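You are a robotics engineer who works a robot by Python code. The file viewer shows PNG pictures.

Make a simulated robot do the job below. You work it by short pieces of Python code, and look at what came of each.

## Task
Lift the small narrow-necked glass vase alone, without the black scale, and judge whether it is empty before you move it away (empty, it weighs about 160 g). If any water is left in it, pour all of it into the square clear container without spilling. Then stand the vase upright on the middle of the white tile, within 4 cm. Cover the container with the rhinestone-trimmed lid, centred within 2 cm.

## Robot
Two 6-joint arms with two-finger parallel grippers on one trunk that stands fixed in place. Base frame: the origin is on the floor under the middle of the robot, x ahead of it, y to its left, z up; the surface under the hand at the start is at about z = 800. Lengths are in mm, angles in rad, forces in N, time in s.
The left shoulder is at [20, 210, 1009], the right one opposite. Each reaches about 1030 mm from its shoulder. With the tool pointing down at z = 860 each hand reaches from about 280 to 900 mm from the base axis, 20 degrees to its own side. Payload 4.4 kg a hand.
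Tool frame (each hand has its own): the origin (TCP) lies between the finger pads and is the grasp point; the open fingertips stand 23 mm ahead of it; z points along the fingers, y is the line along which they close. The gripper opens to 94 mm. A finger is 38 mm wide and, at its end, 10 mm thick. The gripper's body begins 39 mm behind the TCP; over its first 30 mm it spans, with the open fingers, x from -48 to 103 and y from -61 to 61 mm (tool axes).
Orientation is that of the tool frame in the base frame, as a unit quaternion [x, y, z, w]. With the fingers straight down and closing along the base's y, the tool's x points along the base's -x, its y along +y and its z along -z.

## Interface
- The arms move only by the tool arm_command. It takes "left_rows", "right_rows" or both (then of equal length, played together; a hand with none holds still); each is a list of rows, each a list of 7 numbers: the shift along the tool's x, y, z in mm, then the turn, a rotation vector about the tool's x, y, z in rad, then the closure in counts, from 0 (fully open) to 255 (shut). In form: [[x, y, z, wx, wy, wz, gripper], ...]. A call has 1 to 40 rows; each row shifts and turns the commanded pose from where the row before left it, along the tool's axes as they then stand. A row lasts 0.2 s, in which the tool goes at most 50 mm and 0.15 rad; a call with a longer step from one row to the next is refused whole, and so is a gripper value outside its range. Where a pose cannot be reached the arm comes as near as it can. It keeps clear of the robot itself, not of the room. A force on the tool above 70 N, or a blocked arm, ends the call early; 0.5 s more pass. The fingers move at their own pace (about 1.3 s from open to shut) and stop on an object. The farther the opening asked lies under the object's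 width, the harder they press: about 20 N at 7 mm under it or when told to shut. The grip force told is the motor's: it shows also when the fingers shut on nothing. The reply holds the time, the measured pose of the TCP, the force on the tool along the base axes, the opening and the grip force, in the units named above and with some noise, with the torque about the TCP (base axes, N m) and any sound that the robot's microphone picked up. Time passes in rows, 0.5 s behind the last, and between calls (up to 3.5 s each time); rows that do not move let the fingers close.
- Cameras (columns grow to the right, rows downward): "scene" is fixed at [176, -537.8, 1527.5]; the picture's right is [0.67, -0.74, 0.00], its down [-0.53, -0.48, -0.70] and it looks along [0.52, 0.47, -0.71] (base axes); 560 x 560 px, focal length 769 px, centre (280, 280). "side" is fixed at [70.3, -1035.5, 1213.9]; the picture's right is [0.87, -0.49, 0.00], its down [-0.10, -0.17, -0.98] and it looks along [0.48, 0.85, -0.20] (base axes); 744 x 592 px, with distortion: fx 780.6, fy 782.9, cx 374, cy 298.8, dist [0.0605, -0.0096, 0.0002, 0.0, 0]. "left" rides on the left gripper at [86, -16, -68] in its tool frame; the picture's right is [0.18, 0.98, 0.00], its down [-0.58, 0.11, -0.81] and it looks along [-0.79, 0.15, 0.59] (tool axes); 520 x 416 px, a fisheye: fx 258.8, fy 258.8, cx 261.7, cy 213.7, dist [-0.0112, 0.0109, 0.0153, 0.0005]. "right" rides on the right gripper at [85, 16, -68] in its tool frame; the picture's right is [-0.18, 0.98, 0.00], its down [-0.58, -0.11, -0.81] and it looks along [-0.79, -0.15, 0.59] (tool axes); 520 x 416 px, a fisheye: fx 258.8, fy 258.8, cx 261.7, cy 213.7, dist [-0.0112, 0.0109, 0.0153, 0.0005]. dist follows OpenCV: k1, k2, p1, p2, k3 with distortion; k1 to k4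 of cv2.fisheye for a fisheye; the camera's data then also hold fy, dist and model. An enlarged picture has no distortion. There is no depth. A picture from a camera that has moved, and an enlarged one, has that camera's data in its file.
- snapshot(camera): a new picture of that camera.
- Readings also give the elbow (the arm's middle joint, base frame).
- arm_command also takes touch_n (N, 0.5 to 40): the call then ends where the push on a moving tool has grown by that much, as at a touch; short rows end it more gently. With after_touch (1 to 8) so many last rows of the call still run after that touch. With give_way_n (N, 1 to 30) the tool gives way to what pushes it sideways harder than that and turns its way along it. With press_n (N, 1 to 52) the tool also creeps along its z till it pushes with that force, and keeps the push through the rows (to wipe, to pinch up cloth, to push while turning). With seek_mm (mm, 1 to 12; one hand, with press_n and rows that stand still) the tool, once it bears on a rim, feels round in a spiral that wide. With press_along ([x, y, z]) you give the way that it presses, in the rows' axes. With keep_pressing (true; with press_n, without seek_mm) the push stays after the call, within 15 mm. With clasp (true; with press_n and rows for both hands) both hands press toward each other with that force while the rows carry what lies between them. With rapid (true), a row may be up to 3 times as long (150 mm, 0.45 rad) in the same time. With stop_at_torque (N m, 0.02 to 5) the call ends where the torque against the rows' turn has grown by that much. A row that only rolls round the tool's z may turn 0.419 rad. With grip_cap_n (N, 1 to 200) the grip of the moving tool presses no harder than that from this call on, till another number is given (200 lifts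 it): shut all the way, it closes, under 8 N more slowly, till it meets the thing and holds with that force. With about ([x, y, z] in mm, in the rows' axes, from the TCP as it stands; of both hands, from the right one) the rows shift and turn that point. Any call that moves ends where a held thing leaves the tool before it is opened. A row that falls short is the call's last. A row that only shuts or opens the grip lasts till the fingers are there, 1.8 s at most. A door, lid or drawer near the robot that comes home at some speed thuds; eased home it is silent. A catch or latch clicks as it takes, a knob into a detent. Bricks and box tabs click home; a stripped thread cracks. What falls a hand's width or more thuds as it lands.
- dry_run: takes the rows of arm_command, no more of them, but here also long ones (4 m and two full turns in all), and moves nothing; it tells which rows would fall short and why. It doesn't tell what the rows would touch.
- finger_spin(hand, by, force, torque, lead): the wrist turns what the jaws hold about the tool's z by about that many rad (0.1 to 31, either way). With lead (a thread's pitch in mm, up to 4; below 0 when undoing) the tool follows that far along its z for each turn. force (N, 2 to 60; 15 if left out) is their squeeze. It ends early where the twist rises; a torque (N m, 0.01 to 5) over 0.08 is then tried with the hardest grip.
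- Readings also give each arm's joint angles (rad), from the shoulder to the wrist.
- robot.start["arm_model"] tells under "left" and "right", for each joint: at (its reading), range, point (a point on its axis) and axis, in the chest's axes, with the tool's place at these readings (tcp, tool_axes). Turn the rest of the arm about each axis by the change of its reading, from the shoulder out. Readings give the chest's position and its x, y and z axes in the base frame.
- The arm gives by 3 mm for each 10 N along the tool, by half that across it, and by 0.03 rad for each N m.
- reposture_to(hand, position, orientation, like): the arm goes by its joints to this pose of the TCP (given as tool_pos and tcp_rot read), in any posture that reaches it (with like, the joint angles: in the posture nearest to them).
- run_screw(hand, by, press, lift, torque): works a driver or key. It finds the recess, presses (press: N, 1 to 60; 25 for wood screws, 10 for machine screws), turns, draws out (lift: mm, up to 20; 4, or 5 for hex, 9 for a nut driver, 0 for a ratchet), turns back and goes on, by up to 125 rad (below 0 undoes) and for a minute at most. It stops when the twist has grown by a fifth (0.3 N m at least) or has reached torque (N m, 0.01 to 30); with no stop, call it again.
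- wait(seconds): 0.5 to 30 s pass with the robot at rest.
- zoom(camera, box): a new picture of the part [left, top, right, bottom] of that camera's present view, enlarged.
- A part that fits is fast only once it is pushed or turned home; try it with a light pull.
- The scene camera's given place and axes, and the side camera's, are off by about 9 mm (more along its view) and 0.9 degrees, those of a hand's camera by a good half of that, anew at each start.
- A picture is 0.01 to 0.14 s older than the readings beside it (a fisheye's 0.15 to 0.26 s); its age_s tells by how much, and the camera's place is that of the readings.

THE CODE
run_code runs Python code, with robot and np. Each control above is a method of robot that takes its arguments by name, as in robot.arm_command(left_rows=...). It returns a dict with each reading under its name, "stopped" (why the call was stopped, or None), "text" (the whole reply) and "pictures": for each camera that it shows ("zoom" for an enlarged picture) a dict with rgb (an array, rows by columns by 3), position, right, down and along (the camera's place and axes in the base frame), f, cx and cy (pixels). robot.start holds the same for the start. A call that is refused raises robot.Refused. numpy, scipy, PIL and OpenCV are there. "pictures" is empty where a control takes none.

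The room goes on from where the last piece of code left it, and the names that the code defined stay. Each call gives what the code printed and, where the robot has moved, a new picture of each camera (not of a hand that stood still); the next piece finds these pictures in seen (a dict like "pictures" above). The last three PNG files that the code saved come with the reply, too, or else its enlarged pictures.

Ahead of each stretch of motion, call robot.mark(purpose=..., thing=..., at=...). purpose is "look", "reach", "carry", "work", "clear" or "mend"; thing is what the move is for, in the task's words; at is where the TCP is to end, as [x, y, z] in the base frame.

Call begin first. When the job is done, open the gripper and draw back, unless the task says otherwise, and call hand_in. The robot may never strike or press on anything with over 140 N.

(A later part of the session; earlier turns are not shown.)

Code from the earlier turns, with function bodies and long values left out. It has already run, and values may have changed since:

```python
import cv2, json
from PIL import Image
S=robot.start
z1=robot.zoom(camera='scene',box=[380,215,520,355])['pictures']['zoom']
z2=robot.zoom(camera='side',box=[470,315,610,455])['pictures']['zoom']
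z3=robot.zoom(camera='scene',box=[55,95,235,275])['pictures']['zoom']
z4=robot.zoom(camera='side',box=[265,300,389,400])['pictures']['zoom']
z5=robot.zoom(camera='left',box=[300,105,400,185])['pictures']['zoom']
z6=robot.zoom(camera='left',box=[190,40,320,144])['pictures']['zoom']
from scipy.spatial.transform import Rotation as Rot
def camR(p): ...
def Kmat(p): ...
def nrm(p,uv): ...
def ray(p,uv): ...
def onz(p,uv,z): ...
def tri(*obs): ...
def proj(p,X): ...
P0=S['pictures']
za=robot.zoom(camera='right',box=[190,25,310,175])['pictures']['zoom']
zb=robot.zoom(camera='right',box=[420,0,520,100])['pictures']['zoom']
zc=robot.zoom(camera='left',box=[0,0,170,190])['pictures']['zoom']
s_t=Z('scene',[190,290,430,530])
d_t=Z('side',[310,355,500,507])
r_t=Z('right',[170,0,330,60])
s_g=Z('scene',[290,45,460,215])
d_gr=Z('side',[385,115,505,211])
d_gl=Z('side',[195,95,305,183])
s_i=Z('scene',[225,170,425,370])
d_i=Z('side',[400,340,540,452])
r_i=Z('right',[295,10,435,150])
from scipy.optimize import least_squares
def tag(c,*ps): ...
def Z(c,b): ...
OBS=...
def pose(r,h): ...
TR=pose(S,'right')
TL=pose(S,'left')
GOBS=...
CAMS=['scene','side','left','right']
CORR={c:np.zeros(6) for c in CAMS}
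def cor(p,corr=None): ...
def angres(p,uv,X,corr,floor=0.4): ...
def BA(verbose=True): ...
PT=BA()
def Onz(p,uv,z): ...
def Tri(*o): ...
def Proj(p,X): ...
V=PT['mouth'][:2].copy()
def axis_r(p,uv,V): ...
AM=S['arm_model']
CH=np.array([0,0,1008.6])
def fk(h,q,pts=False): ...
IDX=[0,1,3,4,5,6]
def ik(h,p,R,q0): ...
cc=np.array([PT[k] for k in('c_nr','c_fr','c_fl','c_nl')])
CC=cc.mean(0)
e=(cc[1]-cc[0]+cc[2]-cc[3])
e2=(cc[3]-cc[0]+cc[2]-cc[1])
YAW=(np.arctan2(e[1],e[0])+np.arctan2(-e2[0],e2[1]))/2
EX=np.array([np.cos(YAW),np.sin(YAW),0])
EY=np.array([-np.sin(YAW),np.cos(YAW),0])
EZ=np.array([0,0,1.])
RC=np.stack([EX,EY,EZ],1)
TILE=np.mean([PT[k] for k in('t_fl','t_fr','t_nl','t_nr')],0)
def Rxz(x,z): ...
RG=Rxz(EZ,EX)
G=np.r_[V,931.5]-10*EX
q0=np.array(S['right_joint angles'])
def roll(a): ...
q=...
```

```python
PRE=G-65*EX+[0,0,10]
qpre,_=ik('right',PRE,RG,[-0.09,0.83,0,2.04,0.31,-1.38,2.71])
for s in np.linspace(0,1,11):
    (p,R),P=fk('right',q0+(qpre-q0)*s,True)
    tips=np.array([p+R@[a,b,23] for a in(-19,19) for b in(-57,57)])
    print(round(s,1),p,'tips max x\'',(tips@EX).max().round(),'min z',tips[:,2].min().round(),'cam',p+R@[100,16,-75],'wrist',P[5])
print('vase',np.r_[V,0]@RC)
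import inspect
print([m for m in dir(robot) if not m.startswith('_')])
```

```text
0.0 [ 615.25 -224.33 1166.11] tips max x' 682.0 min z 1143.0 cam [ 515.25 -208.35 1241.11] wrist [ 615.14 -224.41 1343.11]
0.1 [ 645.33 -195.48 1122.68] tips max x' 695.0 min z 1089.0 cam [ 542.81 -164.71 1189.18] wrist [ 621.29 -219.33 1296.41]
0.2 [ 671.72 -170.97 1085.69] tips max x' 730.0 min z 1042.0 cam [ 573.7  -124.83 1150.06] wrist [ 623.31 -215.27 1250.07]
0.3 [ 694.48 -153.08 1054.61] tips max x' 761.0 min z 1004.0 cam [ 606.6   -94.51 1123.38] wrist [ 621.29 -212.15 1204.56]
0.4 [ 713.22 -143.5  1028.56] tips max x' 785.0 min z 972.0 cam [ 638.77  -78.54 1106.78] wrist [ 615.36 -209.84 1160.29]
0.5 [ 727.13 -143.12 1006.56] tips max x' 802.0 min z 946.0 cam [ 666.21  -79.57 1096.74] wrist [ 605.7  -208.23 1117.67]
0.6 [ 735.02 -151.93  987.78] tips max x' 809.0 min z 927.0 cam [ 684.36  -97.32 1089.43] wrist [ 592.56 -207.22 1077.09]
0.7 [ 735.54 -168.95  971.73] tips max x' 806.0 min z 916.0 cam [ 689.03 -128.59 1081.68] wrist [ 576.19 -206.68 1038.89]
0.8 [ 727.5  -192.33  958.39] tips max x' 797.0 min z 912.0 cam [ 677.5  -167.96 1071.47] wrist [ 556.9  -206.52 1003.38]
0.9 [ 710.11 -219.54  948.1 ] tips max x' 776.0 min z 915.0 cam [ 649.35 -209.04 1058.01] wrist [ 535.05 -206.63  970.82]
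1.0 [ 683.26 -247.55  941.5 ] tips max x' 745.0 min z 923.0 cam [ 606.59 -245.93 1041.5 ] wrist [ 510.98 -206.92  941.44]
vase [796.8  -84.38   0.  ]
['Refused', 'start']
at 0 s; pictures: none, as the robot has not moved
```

```python
def handpts(op=94):
    P=[[a,s*(op/2+b),c] for a in(-19,0,19) for s in(-1,1) for b in(0,14) for c in(23,0,-30)]
    P+=[[a,b,c] for a in(-48,26) for b in(-61,0,61) for c in(-39,-90)]
    P+=[[a,b,c] for a in(80,115) for b in(0,35) for c in(-54,-95)]
    return np.array(P,float)
for back,up in [(100,50),(120,60),(130,80)]:
    PRE=G-back*EX+[0,0,up]
    qpre,_=ik('right',PRE,RG,[-0.09,0.83,0,2.04,0.31,-1.38,2.71]);dm=[]
    for s in np.linspace(0,1,41):
        p,R=fk('right',q0+(qpre-q0)*s);H=p+handpts()@R.T
        dm.append(np.hypot(np.linalg.norm(H[:,:2]-V,axis=1),np.maximum(H[:,2]-968,0)).min())
    print(back,up,qpre,min(dm),np.argmin(dm))
```

```text
100 50 [-0.15  0.72  0.    2.15  0.37 -1.4   2.7 ] 42.078573634423925 32
120 60 [-0.17  0.69  0.    2.21  0.39 -1.42  2.71] 58.79943534119506 32
130 80 [-0.19  0.64  0.    2.23  0.42 -1.4   2.69] 76.09537276386526 32
at 0 s; pictures: none, as the robot has not moved
```

```python
def quat(R): return Rot.from_matrix(R).as_quat().tolist()
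def show(r,hs=('right',)):
    print('t',r['t'],'stopped',r['stopped'])
    for h in hs:
        print(h,np.array(r[h+'_tool_pos']),"c",np.array(r[h+'_tool_pos'])@RC,r[h+'_tcp_rot'],'F',r[h+'_force'],'T',r[h+'_ft_torque'],'op',r[h+'_opening'],r[h+'_grip_force'],'q',r[h+'_joint angles'])
robot.mark(purpose='reach',thing='small narrow-necked glass vase',at=G.tolist())
r=robot.reposture_to(hand='right',position=PRE.tolist(),orientation=quat(RG),like=qpre.tolist())
print(r['text']);LAST=r
```

```text
t: 4.9
left_tool_pos: [505.0, 160.1, 1188.9]
left_tcp_rot: [0.0, 1.0, 0.0, 0.001]
left_force: [0.7, 0.0, 0.9]
left_ft_torque: [0.07, 0.03, 0.02]
left_opening: 93.8
left_grip_force: 0.1
left_joint angles: [-0.464, 0.248, 0.0, 1.831, -0.33, 1.241, 0.599]
left_elbow: [157.6, 295.5, 1448.4]
right_tool_pos: [619.4, -232.5, 1011.2]
right_tcp_rot: [0.701, -0.081, 0.703, 0.08]
right_force: [1.1, -0.4, 0.0]
right_ft_torque: [0.0, 0.02, 0.01]
right_opening: 94.1
right_grip_force: 0.0
right_joint angles: [-0.192, 0.642, 0.0, 2.234, 0.408, -1.407, 2.697]
right_elbow: [324.6, -275.6, 1358.0]
chest position: [0.2, -0.6, 1008.4]
chest axes: [[1.0, 0.0, 0.0], [0.0, 1.0, 0.0], [0.0, 0.0, 1.0]]
at 5 s; pictures: scene, right, side
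```

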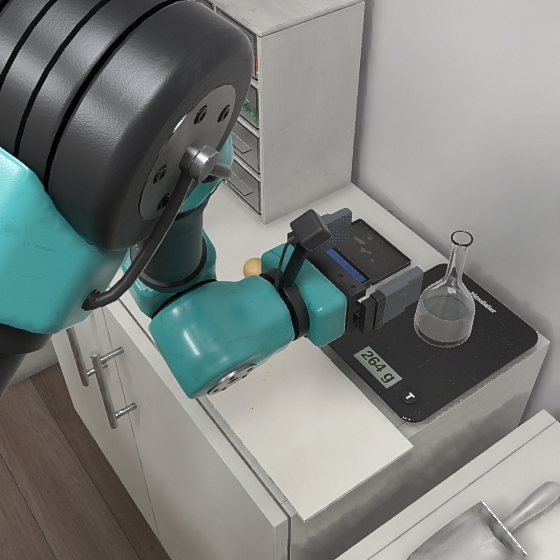

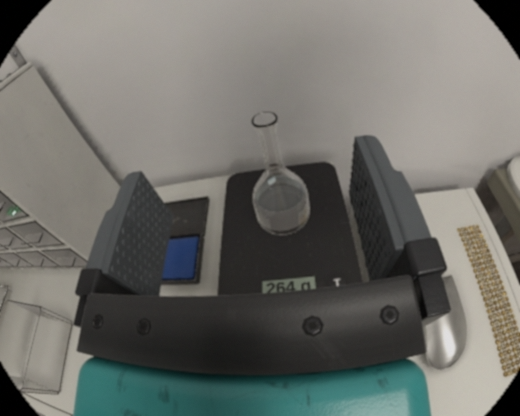

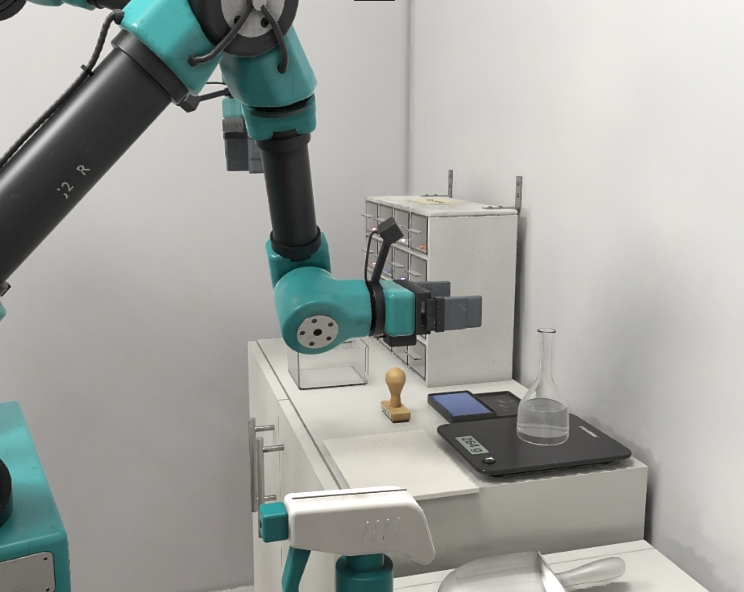

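```python
def tagseen():
    for k,p in seen.items():
        if k in CAMS: p['cam']=k
    return dict(seen)
P1=tagseen();T1=pose(r,'right')
print(Proj(P1['right'],PT['mouth']))
a1=Z('right',[220,100,340,300])
a2=Z('right',[0,280,100,400])
a3=Z('side',[375,265,495,361])
print(Proj(a1,[PT['mouth'],PT['d2'],PT['d3']]))
print(Proj(a2,[PT[k] for k in('c_fr','cb_fr','cb_nr','c_nr','c_fl')]))
print(Proj(a3,[T1[0]+T1[1]@np.array(v) for v in[(19,-47,23),(19,47,23),(-19,47,23)]]))
```

```text
[[262.2 117.7]]
[[211.44  60.07]
 [208.49 463.32]
 [337.44 452.97]]
[[259.84  61.01]
 [330.16  72.68]
 [253.33 223.62]
 [133.78 254.84]
 [163.46  65.37]]
[[470.68 106.71]
 [645.6  189.03]
 [641.16 376.26]]
at 5 s; pictures: 028_zoom.png, 029_zoom.png, 030_zoom.png
```

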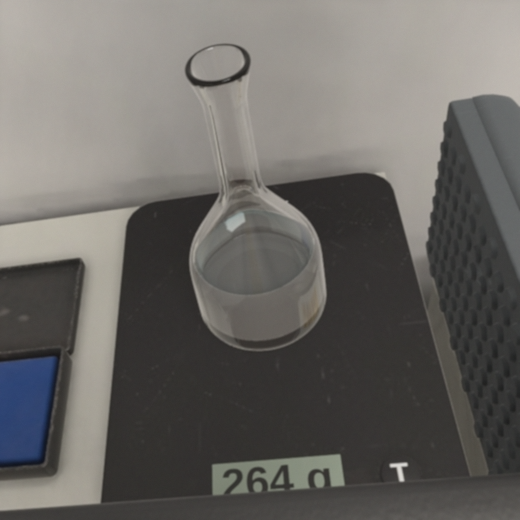

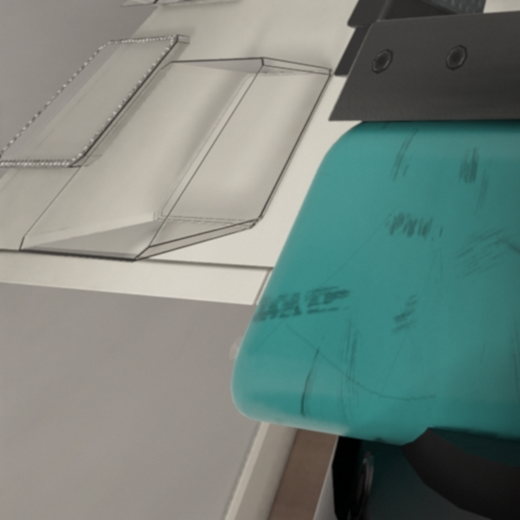

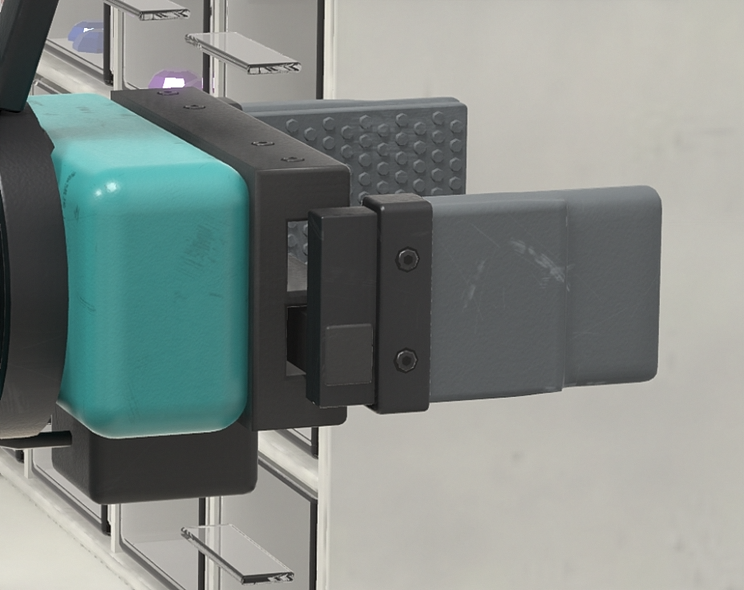

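```python
for p,T in[(P0['right'],TR),(P1['right'],T1),(a1,T1),(P0['left'],TL)]:
    print((p['position']-T[0])@T[1],Rot.from_matrix(T[1].T@camR(p)).as_rotvec(degrees=True))
OBS['mouth'].append((a1,(217.5,65)));OBS['d2'].append((a1,(211.5,464)));OBS['d3'].append((a1,(341.5,453.5)))
OBS['c_fr'].append((a2,(262,63)));OBS['cb_fr'].append((a2,(332,73)));OBS['cb_nr'].append((a2,(258,225)));OBS['c_nr'].append((a2,(142,254)));OBS['c_fl'].append((a2,(166,67)))
GOBS+=[(a3,T1,'b-2',(167,91)),(a3,T1,'b-1',(194,106)),(a3,T1,'b+1',(262,143)),(a3,T1,'b+2',(291,158.5)),(a3,T1,(19,-47,23),(468,104))]
PT=BA()
```

```text
[ 86.9  15.2 -68.7] [-38.85 -46.79  92.35]
[ 85.01  16.06 -69.52] [-38.68 -46.86  92.32]
[ 85.01  16.06 -69.52] [-38.68 -46.86  92.32]
[ 85.87 -13.9  -67.37] [-44.5  -37.1   73.18]
mouth [ 756.26 -265.66  966.87] [0.49 0.62 0.44 0.24 0.9 ]
c_nr [570.58 127.1  869.53] [0.43 0.68 0.64 0.85 1.12]
c_fr [683.01 100.21 869.4 ] [0.23 0.55 0.39 0.61 0.93]
c_fl [709.89 213.14 869.3 ] [0.21 0.16 0.29 0.77 0.85]
c_nl [597.07 239.66 870.19] [0.34 0.19 0.22]
cb_nr [571.39 127.92 801.51] [1.06 0.76 0.74 0.97 1.23]
cb_fr [682.46 101.8  800.81] [1.   0.73 0.84 0.55]
lid_fr [782.08 337.84 813.08] [0.64 0.44 0.38]
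lid_nr [668.95 365.41 810.55] [1.23 2.  ]
lid_nl [691.91 483.61 812.15] [0.82 1.25]
t_fl [ 645.61 -138.    806.6 ] [0.67 0.33 0.09 0.5 ]
t_fr [ 601.64 -331.95  805.69] [0.03 0.4  0.38 1.38]
t_nl [ 500.99 -104.87  806.48] [0.12 0.1  0.4 ]
t_nr [ 457.26 -298.76  805.8 ] [0.15 0.22]
drop1 [ 569.73 -146.05  807.2 ] [0.21 0.02 0.27]
drop2 [ 521.83 -164.8   806.48] [0.5  0.37 0.85]
d1 [ 650.49 -210.37  818.08] [0.03 0.48 0.47 0.5 ]
d2 [ 673.9  -215.57  818.02] [0.32 0.22 0.47 0.44 0.56]
d3 [ 660.11 -274.24  818.43] [0.35 0.65 0.24 0.38 0.6 ]
d4 [ 636.9  -268.95  818.24] [0.43 0.16 0.45 0.29]
ink_nl [728.04 -33.58 813.04] [0.46 0.78 1.02]
ink_fl [787.06 -48.15 813.17] [0.27 0.2 ]
cab_nb [768.68  41.62 799.08] [1.31 0.86 0.31 1.69]
cab_fb [927.88   9.77 797.52] [1.8  1.23]
[0.49 0.77 0.88 0.62 0.46 0.47 0.62 0.52 0.14 0.13 0.17 0.15 0.47 0.6  0.67 0.48 0.01 0.08 0.07 0.12 0.29 1.32 0.38 0.94 1.2  1.72 0.26 0.86 0.66
 0.77 1.06 0.61]
[ 26.4   21.57  39.31 -48.  ]
scene [-14.23  -4.59  -6.89] [-0.21  0.12  0.5 ]
side [-3.75 -0.52 -6.48] [-0.02 -0.26  0.05]
left [-0.83  0.06  7.23] [ 0.11 -0.12  0.24]
right [ 5.45 -7.41  6.6 ] [-0.12  0.46  0.47]
at 5 s; pictures: none, as the robot has not moved
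```

```python
from scipy.spatial.transform import Slerp
from math import comb
V=PT['mouth'][:2].copy()
G=np.r_[V,930.5]-10*EX
def rows_from(T,poses,grips):
    p,R=T;out=[]
    if np.isscalar(grips): grips=[grips]*len(poses)
    for (pn,Rn),g in zip(poses,grips):
        out.append([float(v) for v in np.r_[R.T@(pn-p),Rot.from_matrix(R.T@Rn).as_rotvec()]]+[int(round(g))]);p,R=pn,Rn
    return out
def ease(n):
    s=np.arange(1,n+1)/n;return s*s*(3-2*s)
def bez(pts,s):
    n=len(pts)-1;return sum(comb(n,i)*(1-s)**(n-i)*s**i*np.array(p,float) for i,p in enumerate(pts))
def slerp(A,B,s): return A@Rot.from_rotvec(s*Rot.from_matrix(A.T@B).as_rotvec()).as_matrix()
def path(T,ctrl,R1,n): return [(bez([T[0]]+list(ctrl),s),slerp(T[1],R1,s)) for s in ease(n)]
def mx(rows):
    a=np.array(rows);return np.linalg.norm(a[:,:3],axis=1).max(),np.linalg.norm(a[:,3:6],axis=1).max()
ps=path(T1,[G-75*EX,G],RG,10)
rows=rows_from(T1,ps+[ps[-1]]*3,list(np.linspace(15,130,10))+[130]*3)
print(mx(rows))
robot.mark(purpose='reach',thing='small narrow-necked glass vase',at=G.tolist())
r=robot.arm_command(right_rows=rows);print(r['text']);TARE=r
b1=Z('side',[470,315,610,455]);b2=Z('scene',[380,215,520,355]);b3=Z('right',[170,60,350,300])
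```

```text
(np.float64(23.38313350075747), np.float64(0.0006323160840513164))
t: 7.6
left_tool_pos: [505.0, 160.1, 1188.9]
left_tcp_rot: [0.0, 1.0, 0.0, 0.001]
left_force: [-0.8, -0.5, -0.2]
left_mean force: [0.31, 0.19, -0.14]
left_ft_torque: [0.01, -0.01, 0.0]
left_opening: 93.8
left_grip_force: 0.0
left_joint angles: [-0.464, 0.248, 0.0, 1.831, -0.33, 1.241, 0.599]
left_elbow: [157.6, 295.5, 1448.4]
right_tool_pos: [746.7, -263.8, 930.7]
right_tcp_rot: [0.704, -0.082, 0.701, 0.08]
right_force: [0.3, 0.3, -0.1]
right_mean force: [-0.04, -0.17, -0.5]
right_ft_torque: [-0.02, 0.02, -0.01]
right_opening: 45.8
right_grip_force: 0.1
right_joint angles: [-0.051, 0.883, 0.0, 1.857, 0.283, -1.258, 2.693]
right_elbow: [407.0, -283.1, 1263.0]
right joints allow a turn about the tool's z of: [0.175, -5.585]
chest position: [0.2, -0.6, 1008.4]
chest axes: [[1.0, 0.0, 0.0], [0.0, 1.0, 0.0], [0.0, 0.0, 1.0]]
at 8 s; pictures: scene, right, side, 032_zoom.png, 033_zoom.png, 034_zoom.png
```

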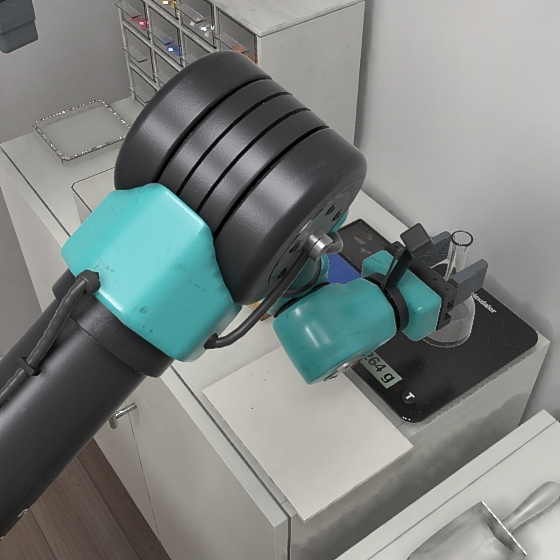

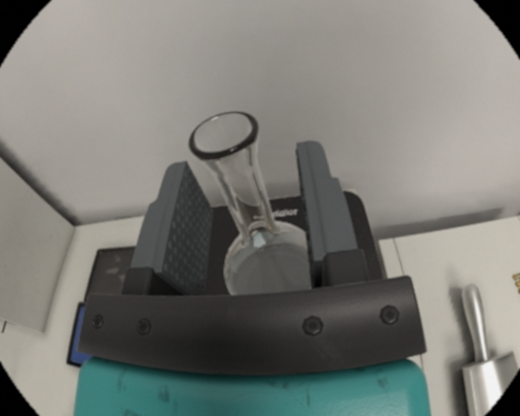

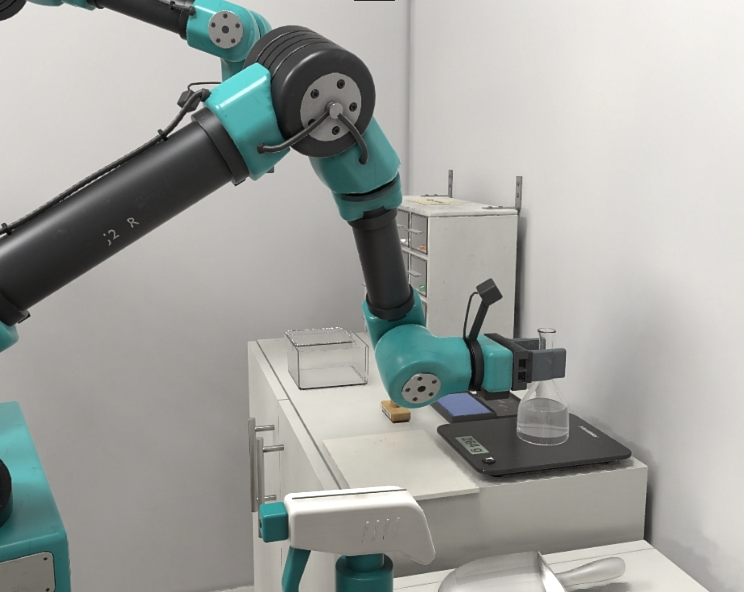

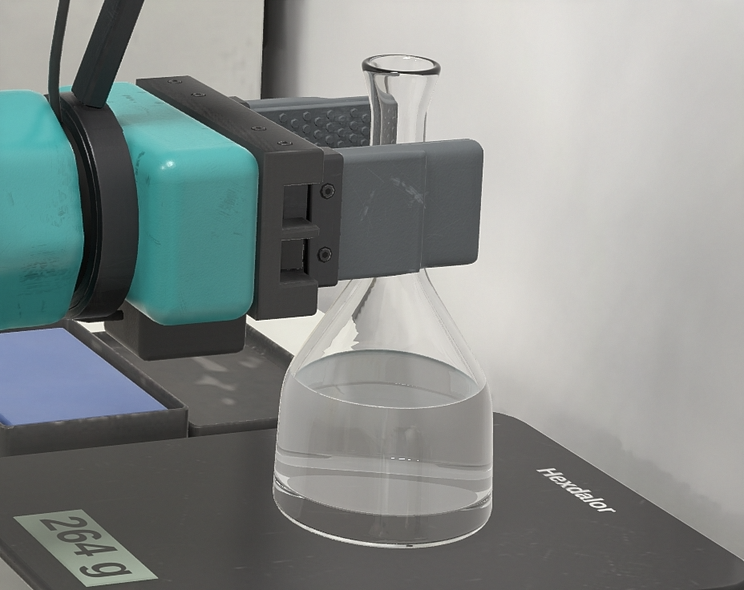

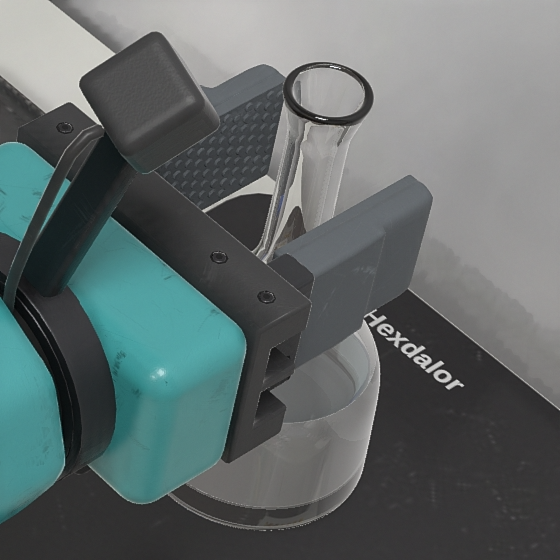

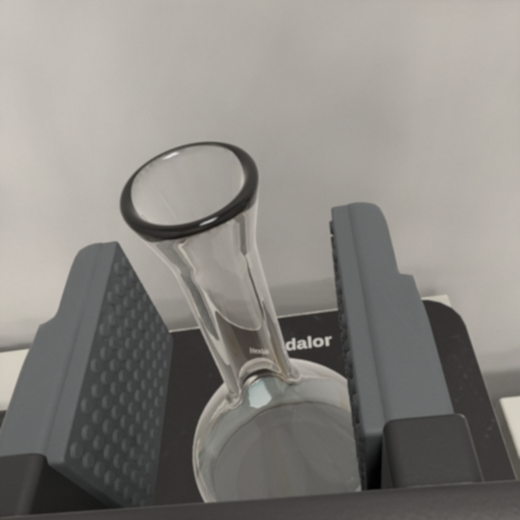

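```python
P2=tagseen();T2=pose(r,'right')
B={'b-2':[26.4,-39.3,-48],'b-1':[26.4,-21.6,-48],'b+1':[26.4,21.6,-48],'b+2':[26.4,39.3,-48]}
for n,u,v in[('b-2',(65,128),(176,82)),('b+1',(219.5,257.5),(259,129)),('b+2',(266.5,297),(284,143))]:
    X,e=Tri((b2,u),(b1,v));print(n,(X-T2[0])@T2[1]-B[n],e)
    GOBS+=[(b2,T2,n,u),(b1,T2,n,v)]
X,e=Tri((z1,(328.5,93.5)),(z2,(401,65)));print('mouth in tool',(X-T2[0])@T2[1])
print(Proj(b3,[T2[0]+T2[1]@np.array([36.3,y,z]) for y,z in[(-12,10),(12,10),(0,22),(0,-2),(0,10)]]))
print(Proj(b3,[T2[0]+T2[1]@np.array([19,y,23]) for y in(-22.9,22.9)]))
l4=Z('scene',[25,80,135,190])
l5=Z('scene',[0,0,200,200])
```

```text
b-2 [-1.35 -0.76 -0.84] [0.19 0.19]
b+1 [-1.16 -0.57 -0.97] [0.02 0.02]
b+2 [-0.84 -0.49 -1.3 ] [0.08 0.08]
mouth in tool [36.25 -0.74  9.87]
[[111.39 198.34]
 [248.5  175.1 ]
 [184.67 146.49]
 [171.18 235.19]
 [178.51 186.97]]
[[109.35 233.58]
 [318.5  200.41]]
at 8 s; pictures: 036_zoom.png, 037_zoom.png
```

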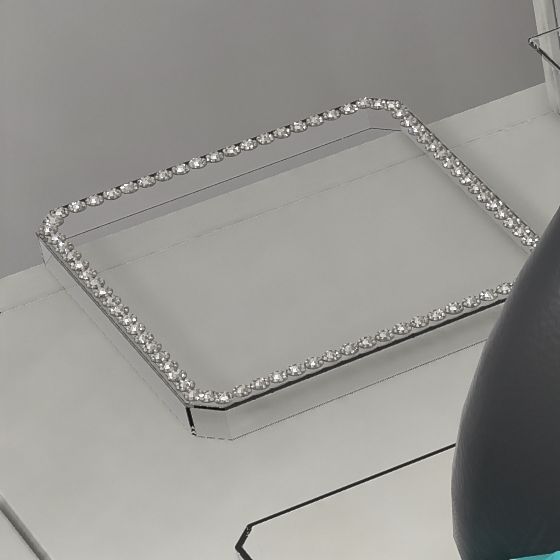

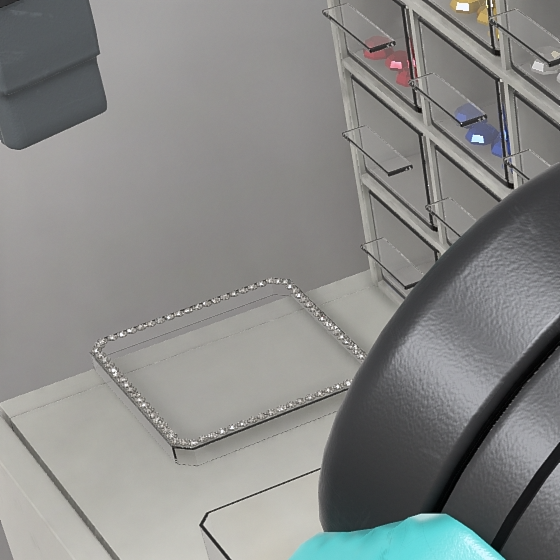

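```python
w0=robot.wait(seconds=1.0);print({k:v for k,v in w0.items() if 'right' in k and ('force' in k or 'torque' in k)})
r=robot.arm_command(right_rows=[[0,0,0,0,0,0,255]]);show(r)
assert 10<r['right_opening']<20
LIFT=G+[0,0,35]
robot.mark(purpose='carry',thing='small narrow-necked glass vase',at=LIFT.tolist())
r=robot.arm_command(right_rows=rows_from((G,RG),path((G,RG),[LIFT],RG,6),255));show(r)
w1=robot.wait(seconds=1.5);print({k:v for k,v in w1.items() if 'right' in k and ('force' in k or 'torque' in k)})
r=w1
b1=Z('side',[450,290,630,470]);b3=Z('right',[170,60,350,300])
```

```text
{'right_force': [-1.1, -0.5, 0.4], 'right_mean force': [-0.13, -0.03, 0.1], 'right_ft_torque': [-0.01, 0.0, 0.01], 'right_grip_force': 0.0}
t 9.6 stopped None
right [ 746.6 -263.7  930.8] c [787.16 -85.59 930.8 ] [0.704, -0.082, 0.701, 0.08] F [-0.5, 0.6, 0.0] T [-0.03, -0.01, -0.02] op 18.2 19.7 q [-0.051, 0.883, 0.0, 1.857, 0.283, -1.258, 2.693]
t 11.1 stopped None
right [ 745.  -263.3  964.3] c [785.51 -85.57 964.3 ] [0.704, -0.081, 0.701, 0.08] F [0.2, -1.0, -2.9] T [-0.02, 0.04, 0.01] op 18.2 20.1 q [-0.072, 0.82, 0.0, 1.866, 0.311, -1.208, 2.667]
{'right_force': [-0.3, -0.7, -3.2], 'right_mean force': [0.05, 0.25, -2.67], 'right_ft_torque': [-0.02, 0.02, -0.01], 'right_grip_force': 19.8}
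at 13 s; pictures: scene, right, side, 042_zoom.png, 043_zoom.png
```

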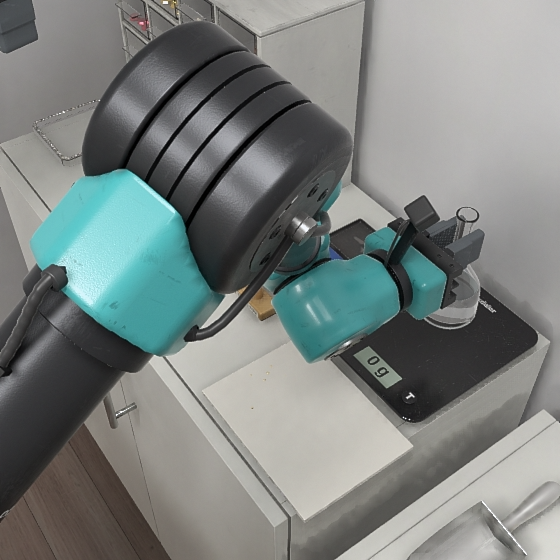

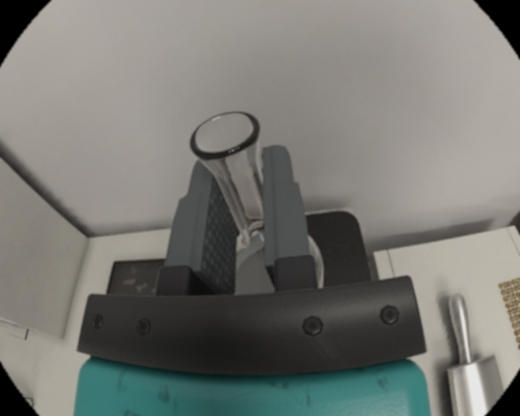

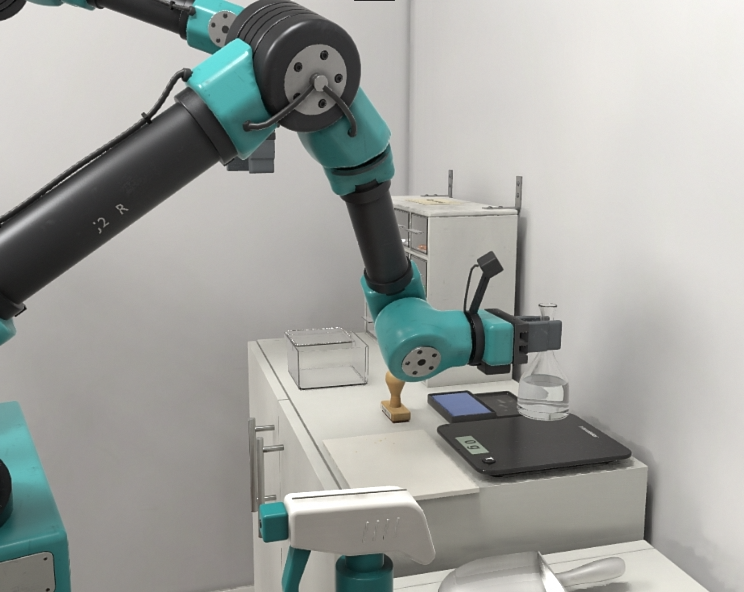

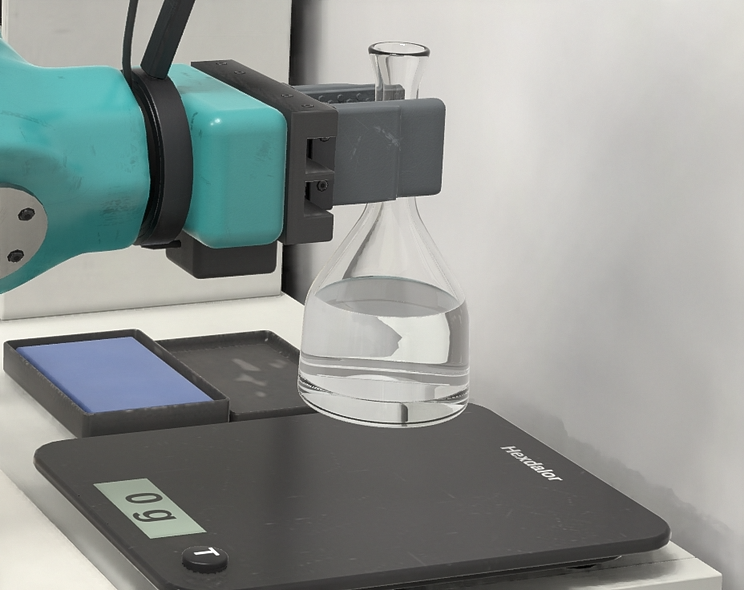

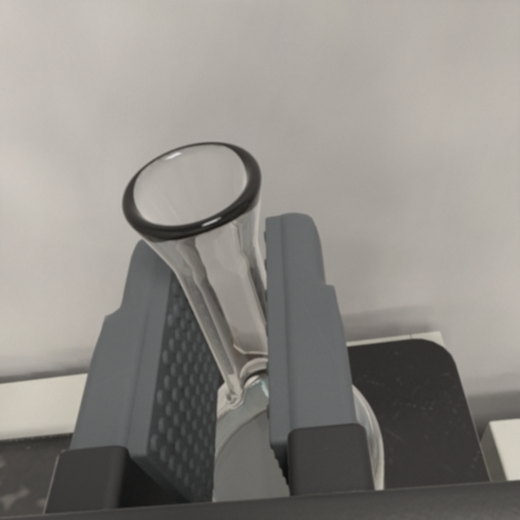

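```python
cc=np.array([PT[k] for k in('c_nr','c_fr','c_fl','c_nl')]);CC=cc.mean(0);Cc=CC@RC;print('container',Cc)
print('lid top',np.array([Onz(l4,uv,812)@RC for uv in[(186,405),(226,408),(38,233),(52,210),(368,98),(400,101)]]))
print('lid bot',np.array([Onz(l4,uv,800)@RC for uv in[(194,435),(232,440),(45,264),(370,127),(401,130)]]))
print('edge',np.array([Onz(l4,uv,800)@RC for uv in[(0,281),(536,85)]]))
def pourpose(a,extra=0):
    s,c=np.sin(np.radians(a)),np.cos(np.radians(a))
    lipy=Cc[1]+np.interp(a,[60,100,145],[-22,-20,-10])
    z=Cc[2]+np.interp(a,[60,75,85,95,110,130,145],[62,44,39,39,42,46,53])+extra
    return RC@np.array([Cc[0]-29.5,lipy-36.3*s-10*c,z]),roll(a)
P60=pourpose(60)
n=24
ps=[]
for s in ease(n):
    p=bez([LIFT,RC@[720,-80,1050],RC@[555,20,1070],RC@[555,200,1010],P60[0]],s)
    u=np.clip((s-.45)/.55,0,1);ps.append((p,roll(60*u*u*(2-u))))
prof=[(0,34.5),(25,34),(41,33),(52,29),(65,20.5),(79,11.5),(90,9),(132,8.3),(148,12)]
VP=np.array([[h-112,rr*np.cos(t),10+rr*np.sin(t)] for h,rr in prof for t in np.linspace(0,2*np.pi,24,endpoint=False)])
def boxpts(x,y,z,k=6): return np.array([[a,b,c] for a in np.linspace(*x,k) for b in np.linspace(*y,k) for c in np.linspace(*z,k)])
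HP=np.vstack([boxpts((-19,19),(-23,23),(-30,23)),boxpts((-21,21),(-27,27),(-39,-28)),boxpts((-27,27),(-48,48),(-95,-39),9),boxpts((-48,-26),(-20,20),(-88,-46)),boxpts((78,114),(0,36),(-95,-54)),boxpts((-55,55),(-55,55),(-235,-110))])
def dbox(P,lo,hi): return np.linalg.norm(np.maximum(0,np.maximum(np.array(lo)-P,P-np.array(hi))),axis=1).min()
def clear(T):
    P=(T[0]+np.vstack([VP,HP])@T[1].T)@RC
    return np.array([dbox(P,[Cc[0]-61.5,Cc[1]-61.5,800],[Cc[0]+61.5,Cc[1]+61.5,870]),dbox(P,[625,60,800],[662,130,884]),dbox(P,[718,215,800],[905,620,1096]),P[:,2].min()-800])
for T in ps[::2]+[pourpose(a) for a in range(60,150,10)]+[pourpose(145)]: print(T[0]@RC,clear(T))
RLD=Rxz(-EX,-EZ)
HOV=RC@np.array([620,655,960])
pl=path(TL,[RC@[500,560,1170],HOV],RLD,n)
rr_=rows_from((LIFT,RG),ps,255);lr_=rows_from(TL,pl,list(np.linspace(0,255,n)))
print(mx(rr_),mx(lr_))
print(robot.dry_run(right_rows=rr_,left_rows=lr_)['text'])
print(ik('left',HOV,RLD,S['left_joint angles']),ik('left',RC@[624,650,824],RLD,S['left_joint angles']))
```

```text
container [584.14 312.2  869.6 ]
lid top [[559.62 512.24 812.  ]
 [568.94 503.73 812.  ]
 [558.58 624.93 812.  ]
 [567.35 634.54 812.  ]
 [679.69 634.91 812.  ]
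 [687.62 627.   812.  ]]
lid bot [[559.93 513.02 800.  ]
 [568.41 503.9  800.  ]
 [558.17 625.36 800.  ]
 [679.01 636.74 800.  ]
 [686.73 628.98 800.  ]]
edge [[542.64 624.89 800.  ]
 [736.68 627.19 800.  ]]
[785.64 -85.16 967.2 ] [284.01  94.47 248.8   55.2 ]
[774.49 -83.33 979.3 ] [284.27  97.09 249.15  67.3 ]
[750.98 -75.88 998.46] [281.34 100.39 242.96  86.46]
[ 715.43  -57.77 1018.23] [270.07 101.75 228.59 106.23]
[ 672.37  -25.49 1032.51] [245.93  64.69 208.88 120.51]
[ 629.56   20.85 1036.93] [202.92  41.2  175.2  124.93]
[ 594.59   76.7  1029.87] [155.21  32.03 150.53 115.51]
[ 571.54  134.1  1012.74] [119.22  21.45 134.49  95.55]
[559.83 184.36 989.4 ] [ 81.55  22.74 131.49  76.31]
[555.64 221.26 965.04] [ 44.93  27.34 126.54  62.21]
[554.75 243.19 944.86] [ 21.3   31.74 123.93  52.32]
[554.65 252.65 933.19] [ 10.72  34.64 122.62  46.54]
[554.64 253.76 931.6 ] [  9.58  35.05 122.49  45.73]
[554.64 253.17 919.6 ] [  7.    31.37 123.7   48.88]
[554.64 253.71 911.1 ] [  7.    30.12 124.34  47.39]
[554.64 255.4  908.6 ] [  7.    34.   124.19  53.6 ]
[554.64 258.19 909.6 ] [  7.    43.84 123.29  45.89]
[554.64 263.73 911.6 ] [  7.    59.56 121.7   41.11]
[554.64 270.21 913.6 ] [  7.    78.9  120.52  38.47]
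[554.64 277.48 915.6 ] [  7.    99.67 119.43  38.12]
[554.64 285.41 920.27] [  7.   121.87 118.87  32.94]
[554.64 289.57 922.6 ] [  7.6  132.08 118.86  29.22]
(np.float64(33.270590821447065), np.float64(0.1335764376346548)) (np.float64(29.881016686060786), np.float64(0.014418191693053778))
every row is in reach
(array([ 0.21,  0.89,  0.  ,  0.96, -0.36,  1.23, -0.33]), np.float64(4.823506726132204e-13)) (array([ 0.26,  1.03,  0.  ,  1.04, -0.4 ,  1.02, -0.29]), np.float64(3.783432785456488e-12))
at 13 s; pictures: scene, side
```

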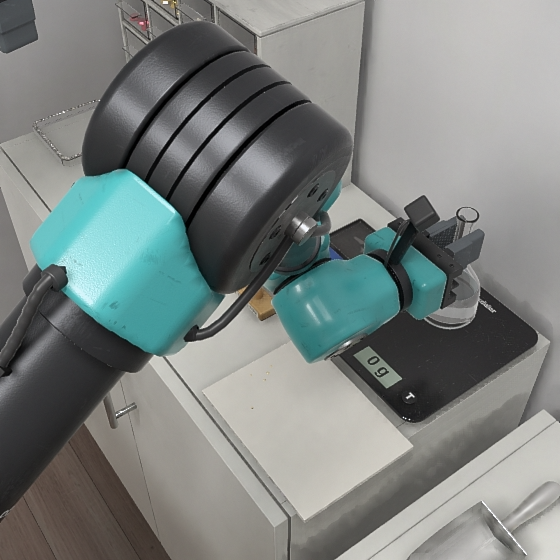

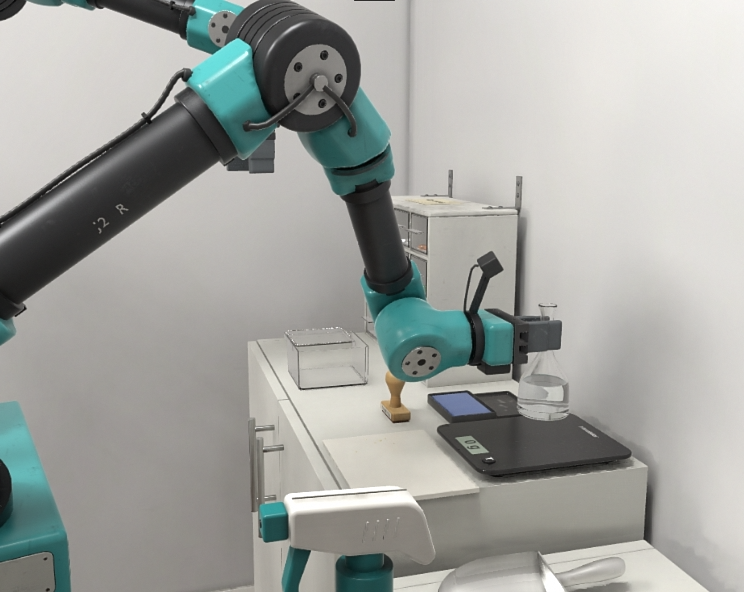

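```python
P60=pourpose(60,8)
ps=[]
for s in ease(n):
    p=bez([LIFT,RC@[705,-80,1060],RC@[550,10,1085],RC@[555,200,1020],P60[0]],s)
    u=np.clip((s-.45)/.55,0,1);ps.append((p,roll(60*u*u*(2-u))))
HOV=RC@np.array([623,660,930])
pl=path(TL,[RC@[500,600,1170],HOV],RLD,n)
rr_=rows_from((LIFT,RG),ps,255);lr_=rows_from(TL,pl,list(np.linspace(0,255,n)))
print(mx(rr_),mx(lr_),np.min([clear(T) for T in ps],0))
robot.mark(purpose='carry',thing='small narrow-necked glass vase',at=P60[0].tolist())
r=robot.arm_command(right_rows=rr_,left_rows=lr_);show(r,('right','left'));print(P60[0]@RC,quat(P60[1]))
b1=Z('side',[240,255,430,407])
```

```text
(np.float64(32.88913523956309), np.float64(0.1335764376346548)) (np.float64(31.563399377164103), np.float64(0.014418191693053778)) [ 16.13  28.06 122.49  53.73]
t 17.9 stopped None
right [598.2 119.2 940.1] c [554.96 253.11 940.1 ] [0.651, 0.28, 0.566, 0.421] F [-0.5, 0.5, -2.4] T [0.19, 0.0, 0.02] op 18.1 20.2 q [-0.75, 1.11, 0.0, 1.765, 0.97, -1.494, 1.534]
left [757.3 500.6 929.3] c [622.43 660.82 929.3 ] [0.117, 0.993, 0.0, -0.003] F [-0.4, -0.1, 0.2] T [-0.03, -0.01, -0.01] op 0.2 14.2 q [0.229, 0.937, 0.0, 0.951, -0.37, 1.199, -0.335]
[554.64 253.76 939.6 ] [0.649067601067457, 0.28055525167876744, 0.567501775652678, 0.42183140545845765]
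at 18 s; pictures: scene, right, left, side, 048_zoom.png
```

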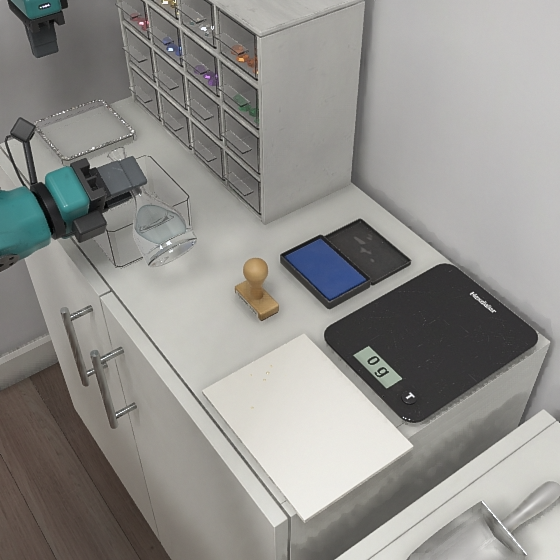

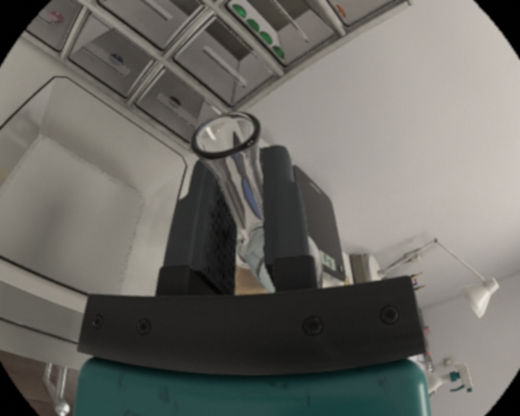

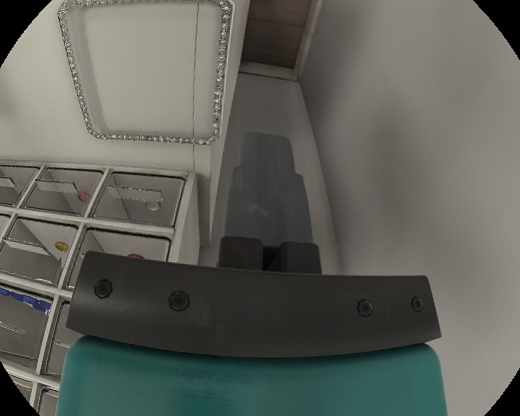

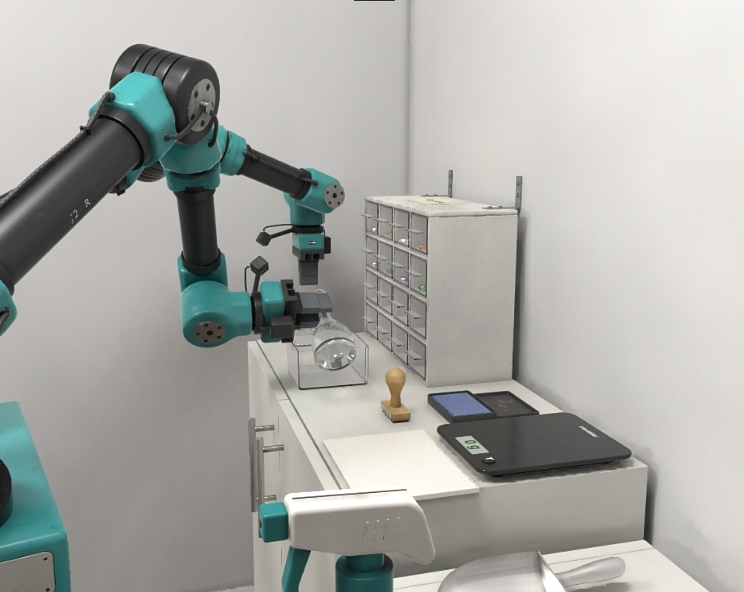

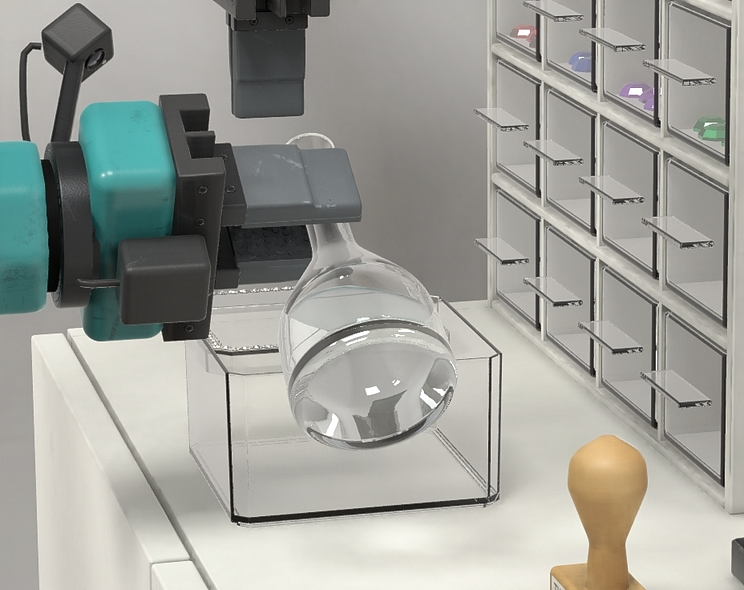

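```python
P3=tagseen();T3=pose(r,'right');T3L=pose(r,'left')
def overlay(p,pts,name,col=(255,0,0),rad=2):
    im=np.ascontiguousarray(p['rgb']).copy()
    for u in Proj(p,pts):
        if np.all(np.abs(u)<5000): cv2.circle(im,(int(round(u[0])),int(round(u[1]))),rad,col,-1)
    Image.fromarray(im).save(name)
b2=Z('scene',[55,130,205,280]);b3=Z('right',[0,60,270,330])
L=[[36.3,0,10],[36.3,-12,10],[36.3,12,10]]+[[-26.4,y,-48] for y in(-39.3,-21.6,21.6,39.3)]+[[-112,0,10]]
pts=[T3[0]+T3[1]@np.array(v) for v in L]+[PT[k] for k in('c_nr','c_fr','c_fl','c_nl')]
overlay(b1,pts,'o1.png');overlay(b2,pts,'o2.png');overlay(b3,pts,'o3.png')
b1_3,b2_3,b3_3=b1,b2,b3
```

```text
at 18 s; pictures: o1.png, o2.png, o3.png
```

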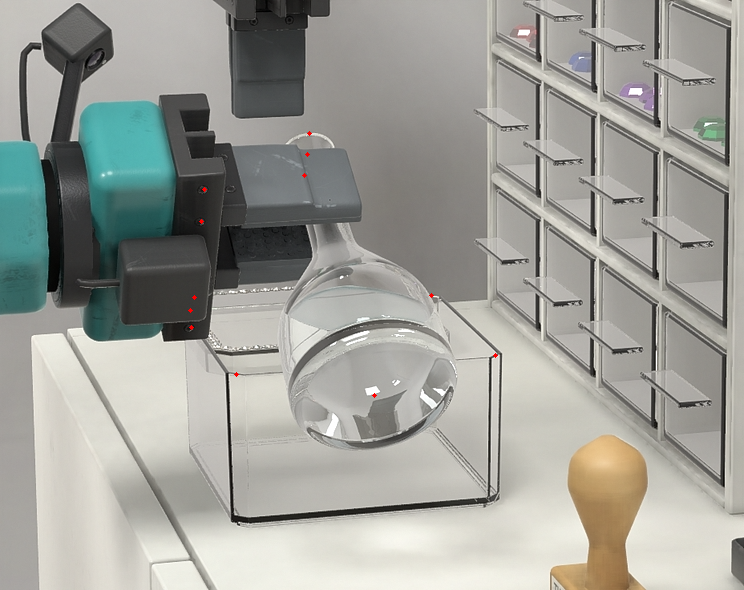

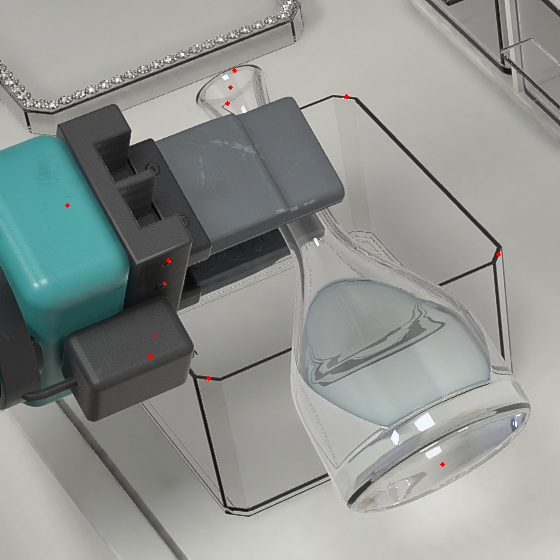

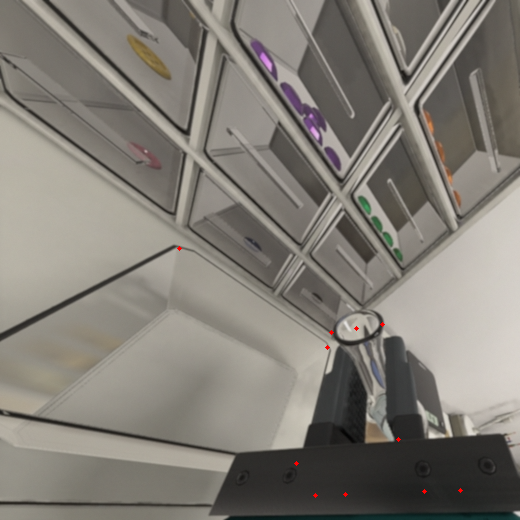

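```python
A=[62,65.5,69.5,73.5,77.5,81.5,85.5,89,92,94.5,96.5,98,99.2,100]
ps=[pourpose(a,np.interp(a,[60,78],[8,0])) for a in A]
robot.mark(purpose='work',thing='water from the vase into the square clear container',at=pourpose(145)[0].tolist())
r=robot.arm_command(right_rows=rows_from(P60,ps,255));show(r)
b1=Z('side',[255,285,395,397]);b2=Z('scene',[55,130,205,280]);b3=Z('right',[0,20,300,320])
```

```text
t 21.0 stopped None
right [600.1 123.1 908.9] c [555.92 257.34 908.9 ] [0.517, 0.486, 0.386, 0.589] F [-0.3, -0.5, -2.9] T [0.18, -0.03, 0.0] op 18.1 20.1 q [-0.742, 1.173, 0.0, 1.737, 0.963, -1.511, 0.864]
at 22 s; pictures: scene, right, side, 053_zoom.png, 054_zoom.png, 055_zoom.png
```

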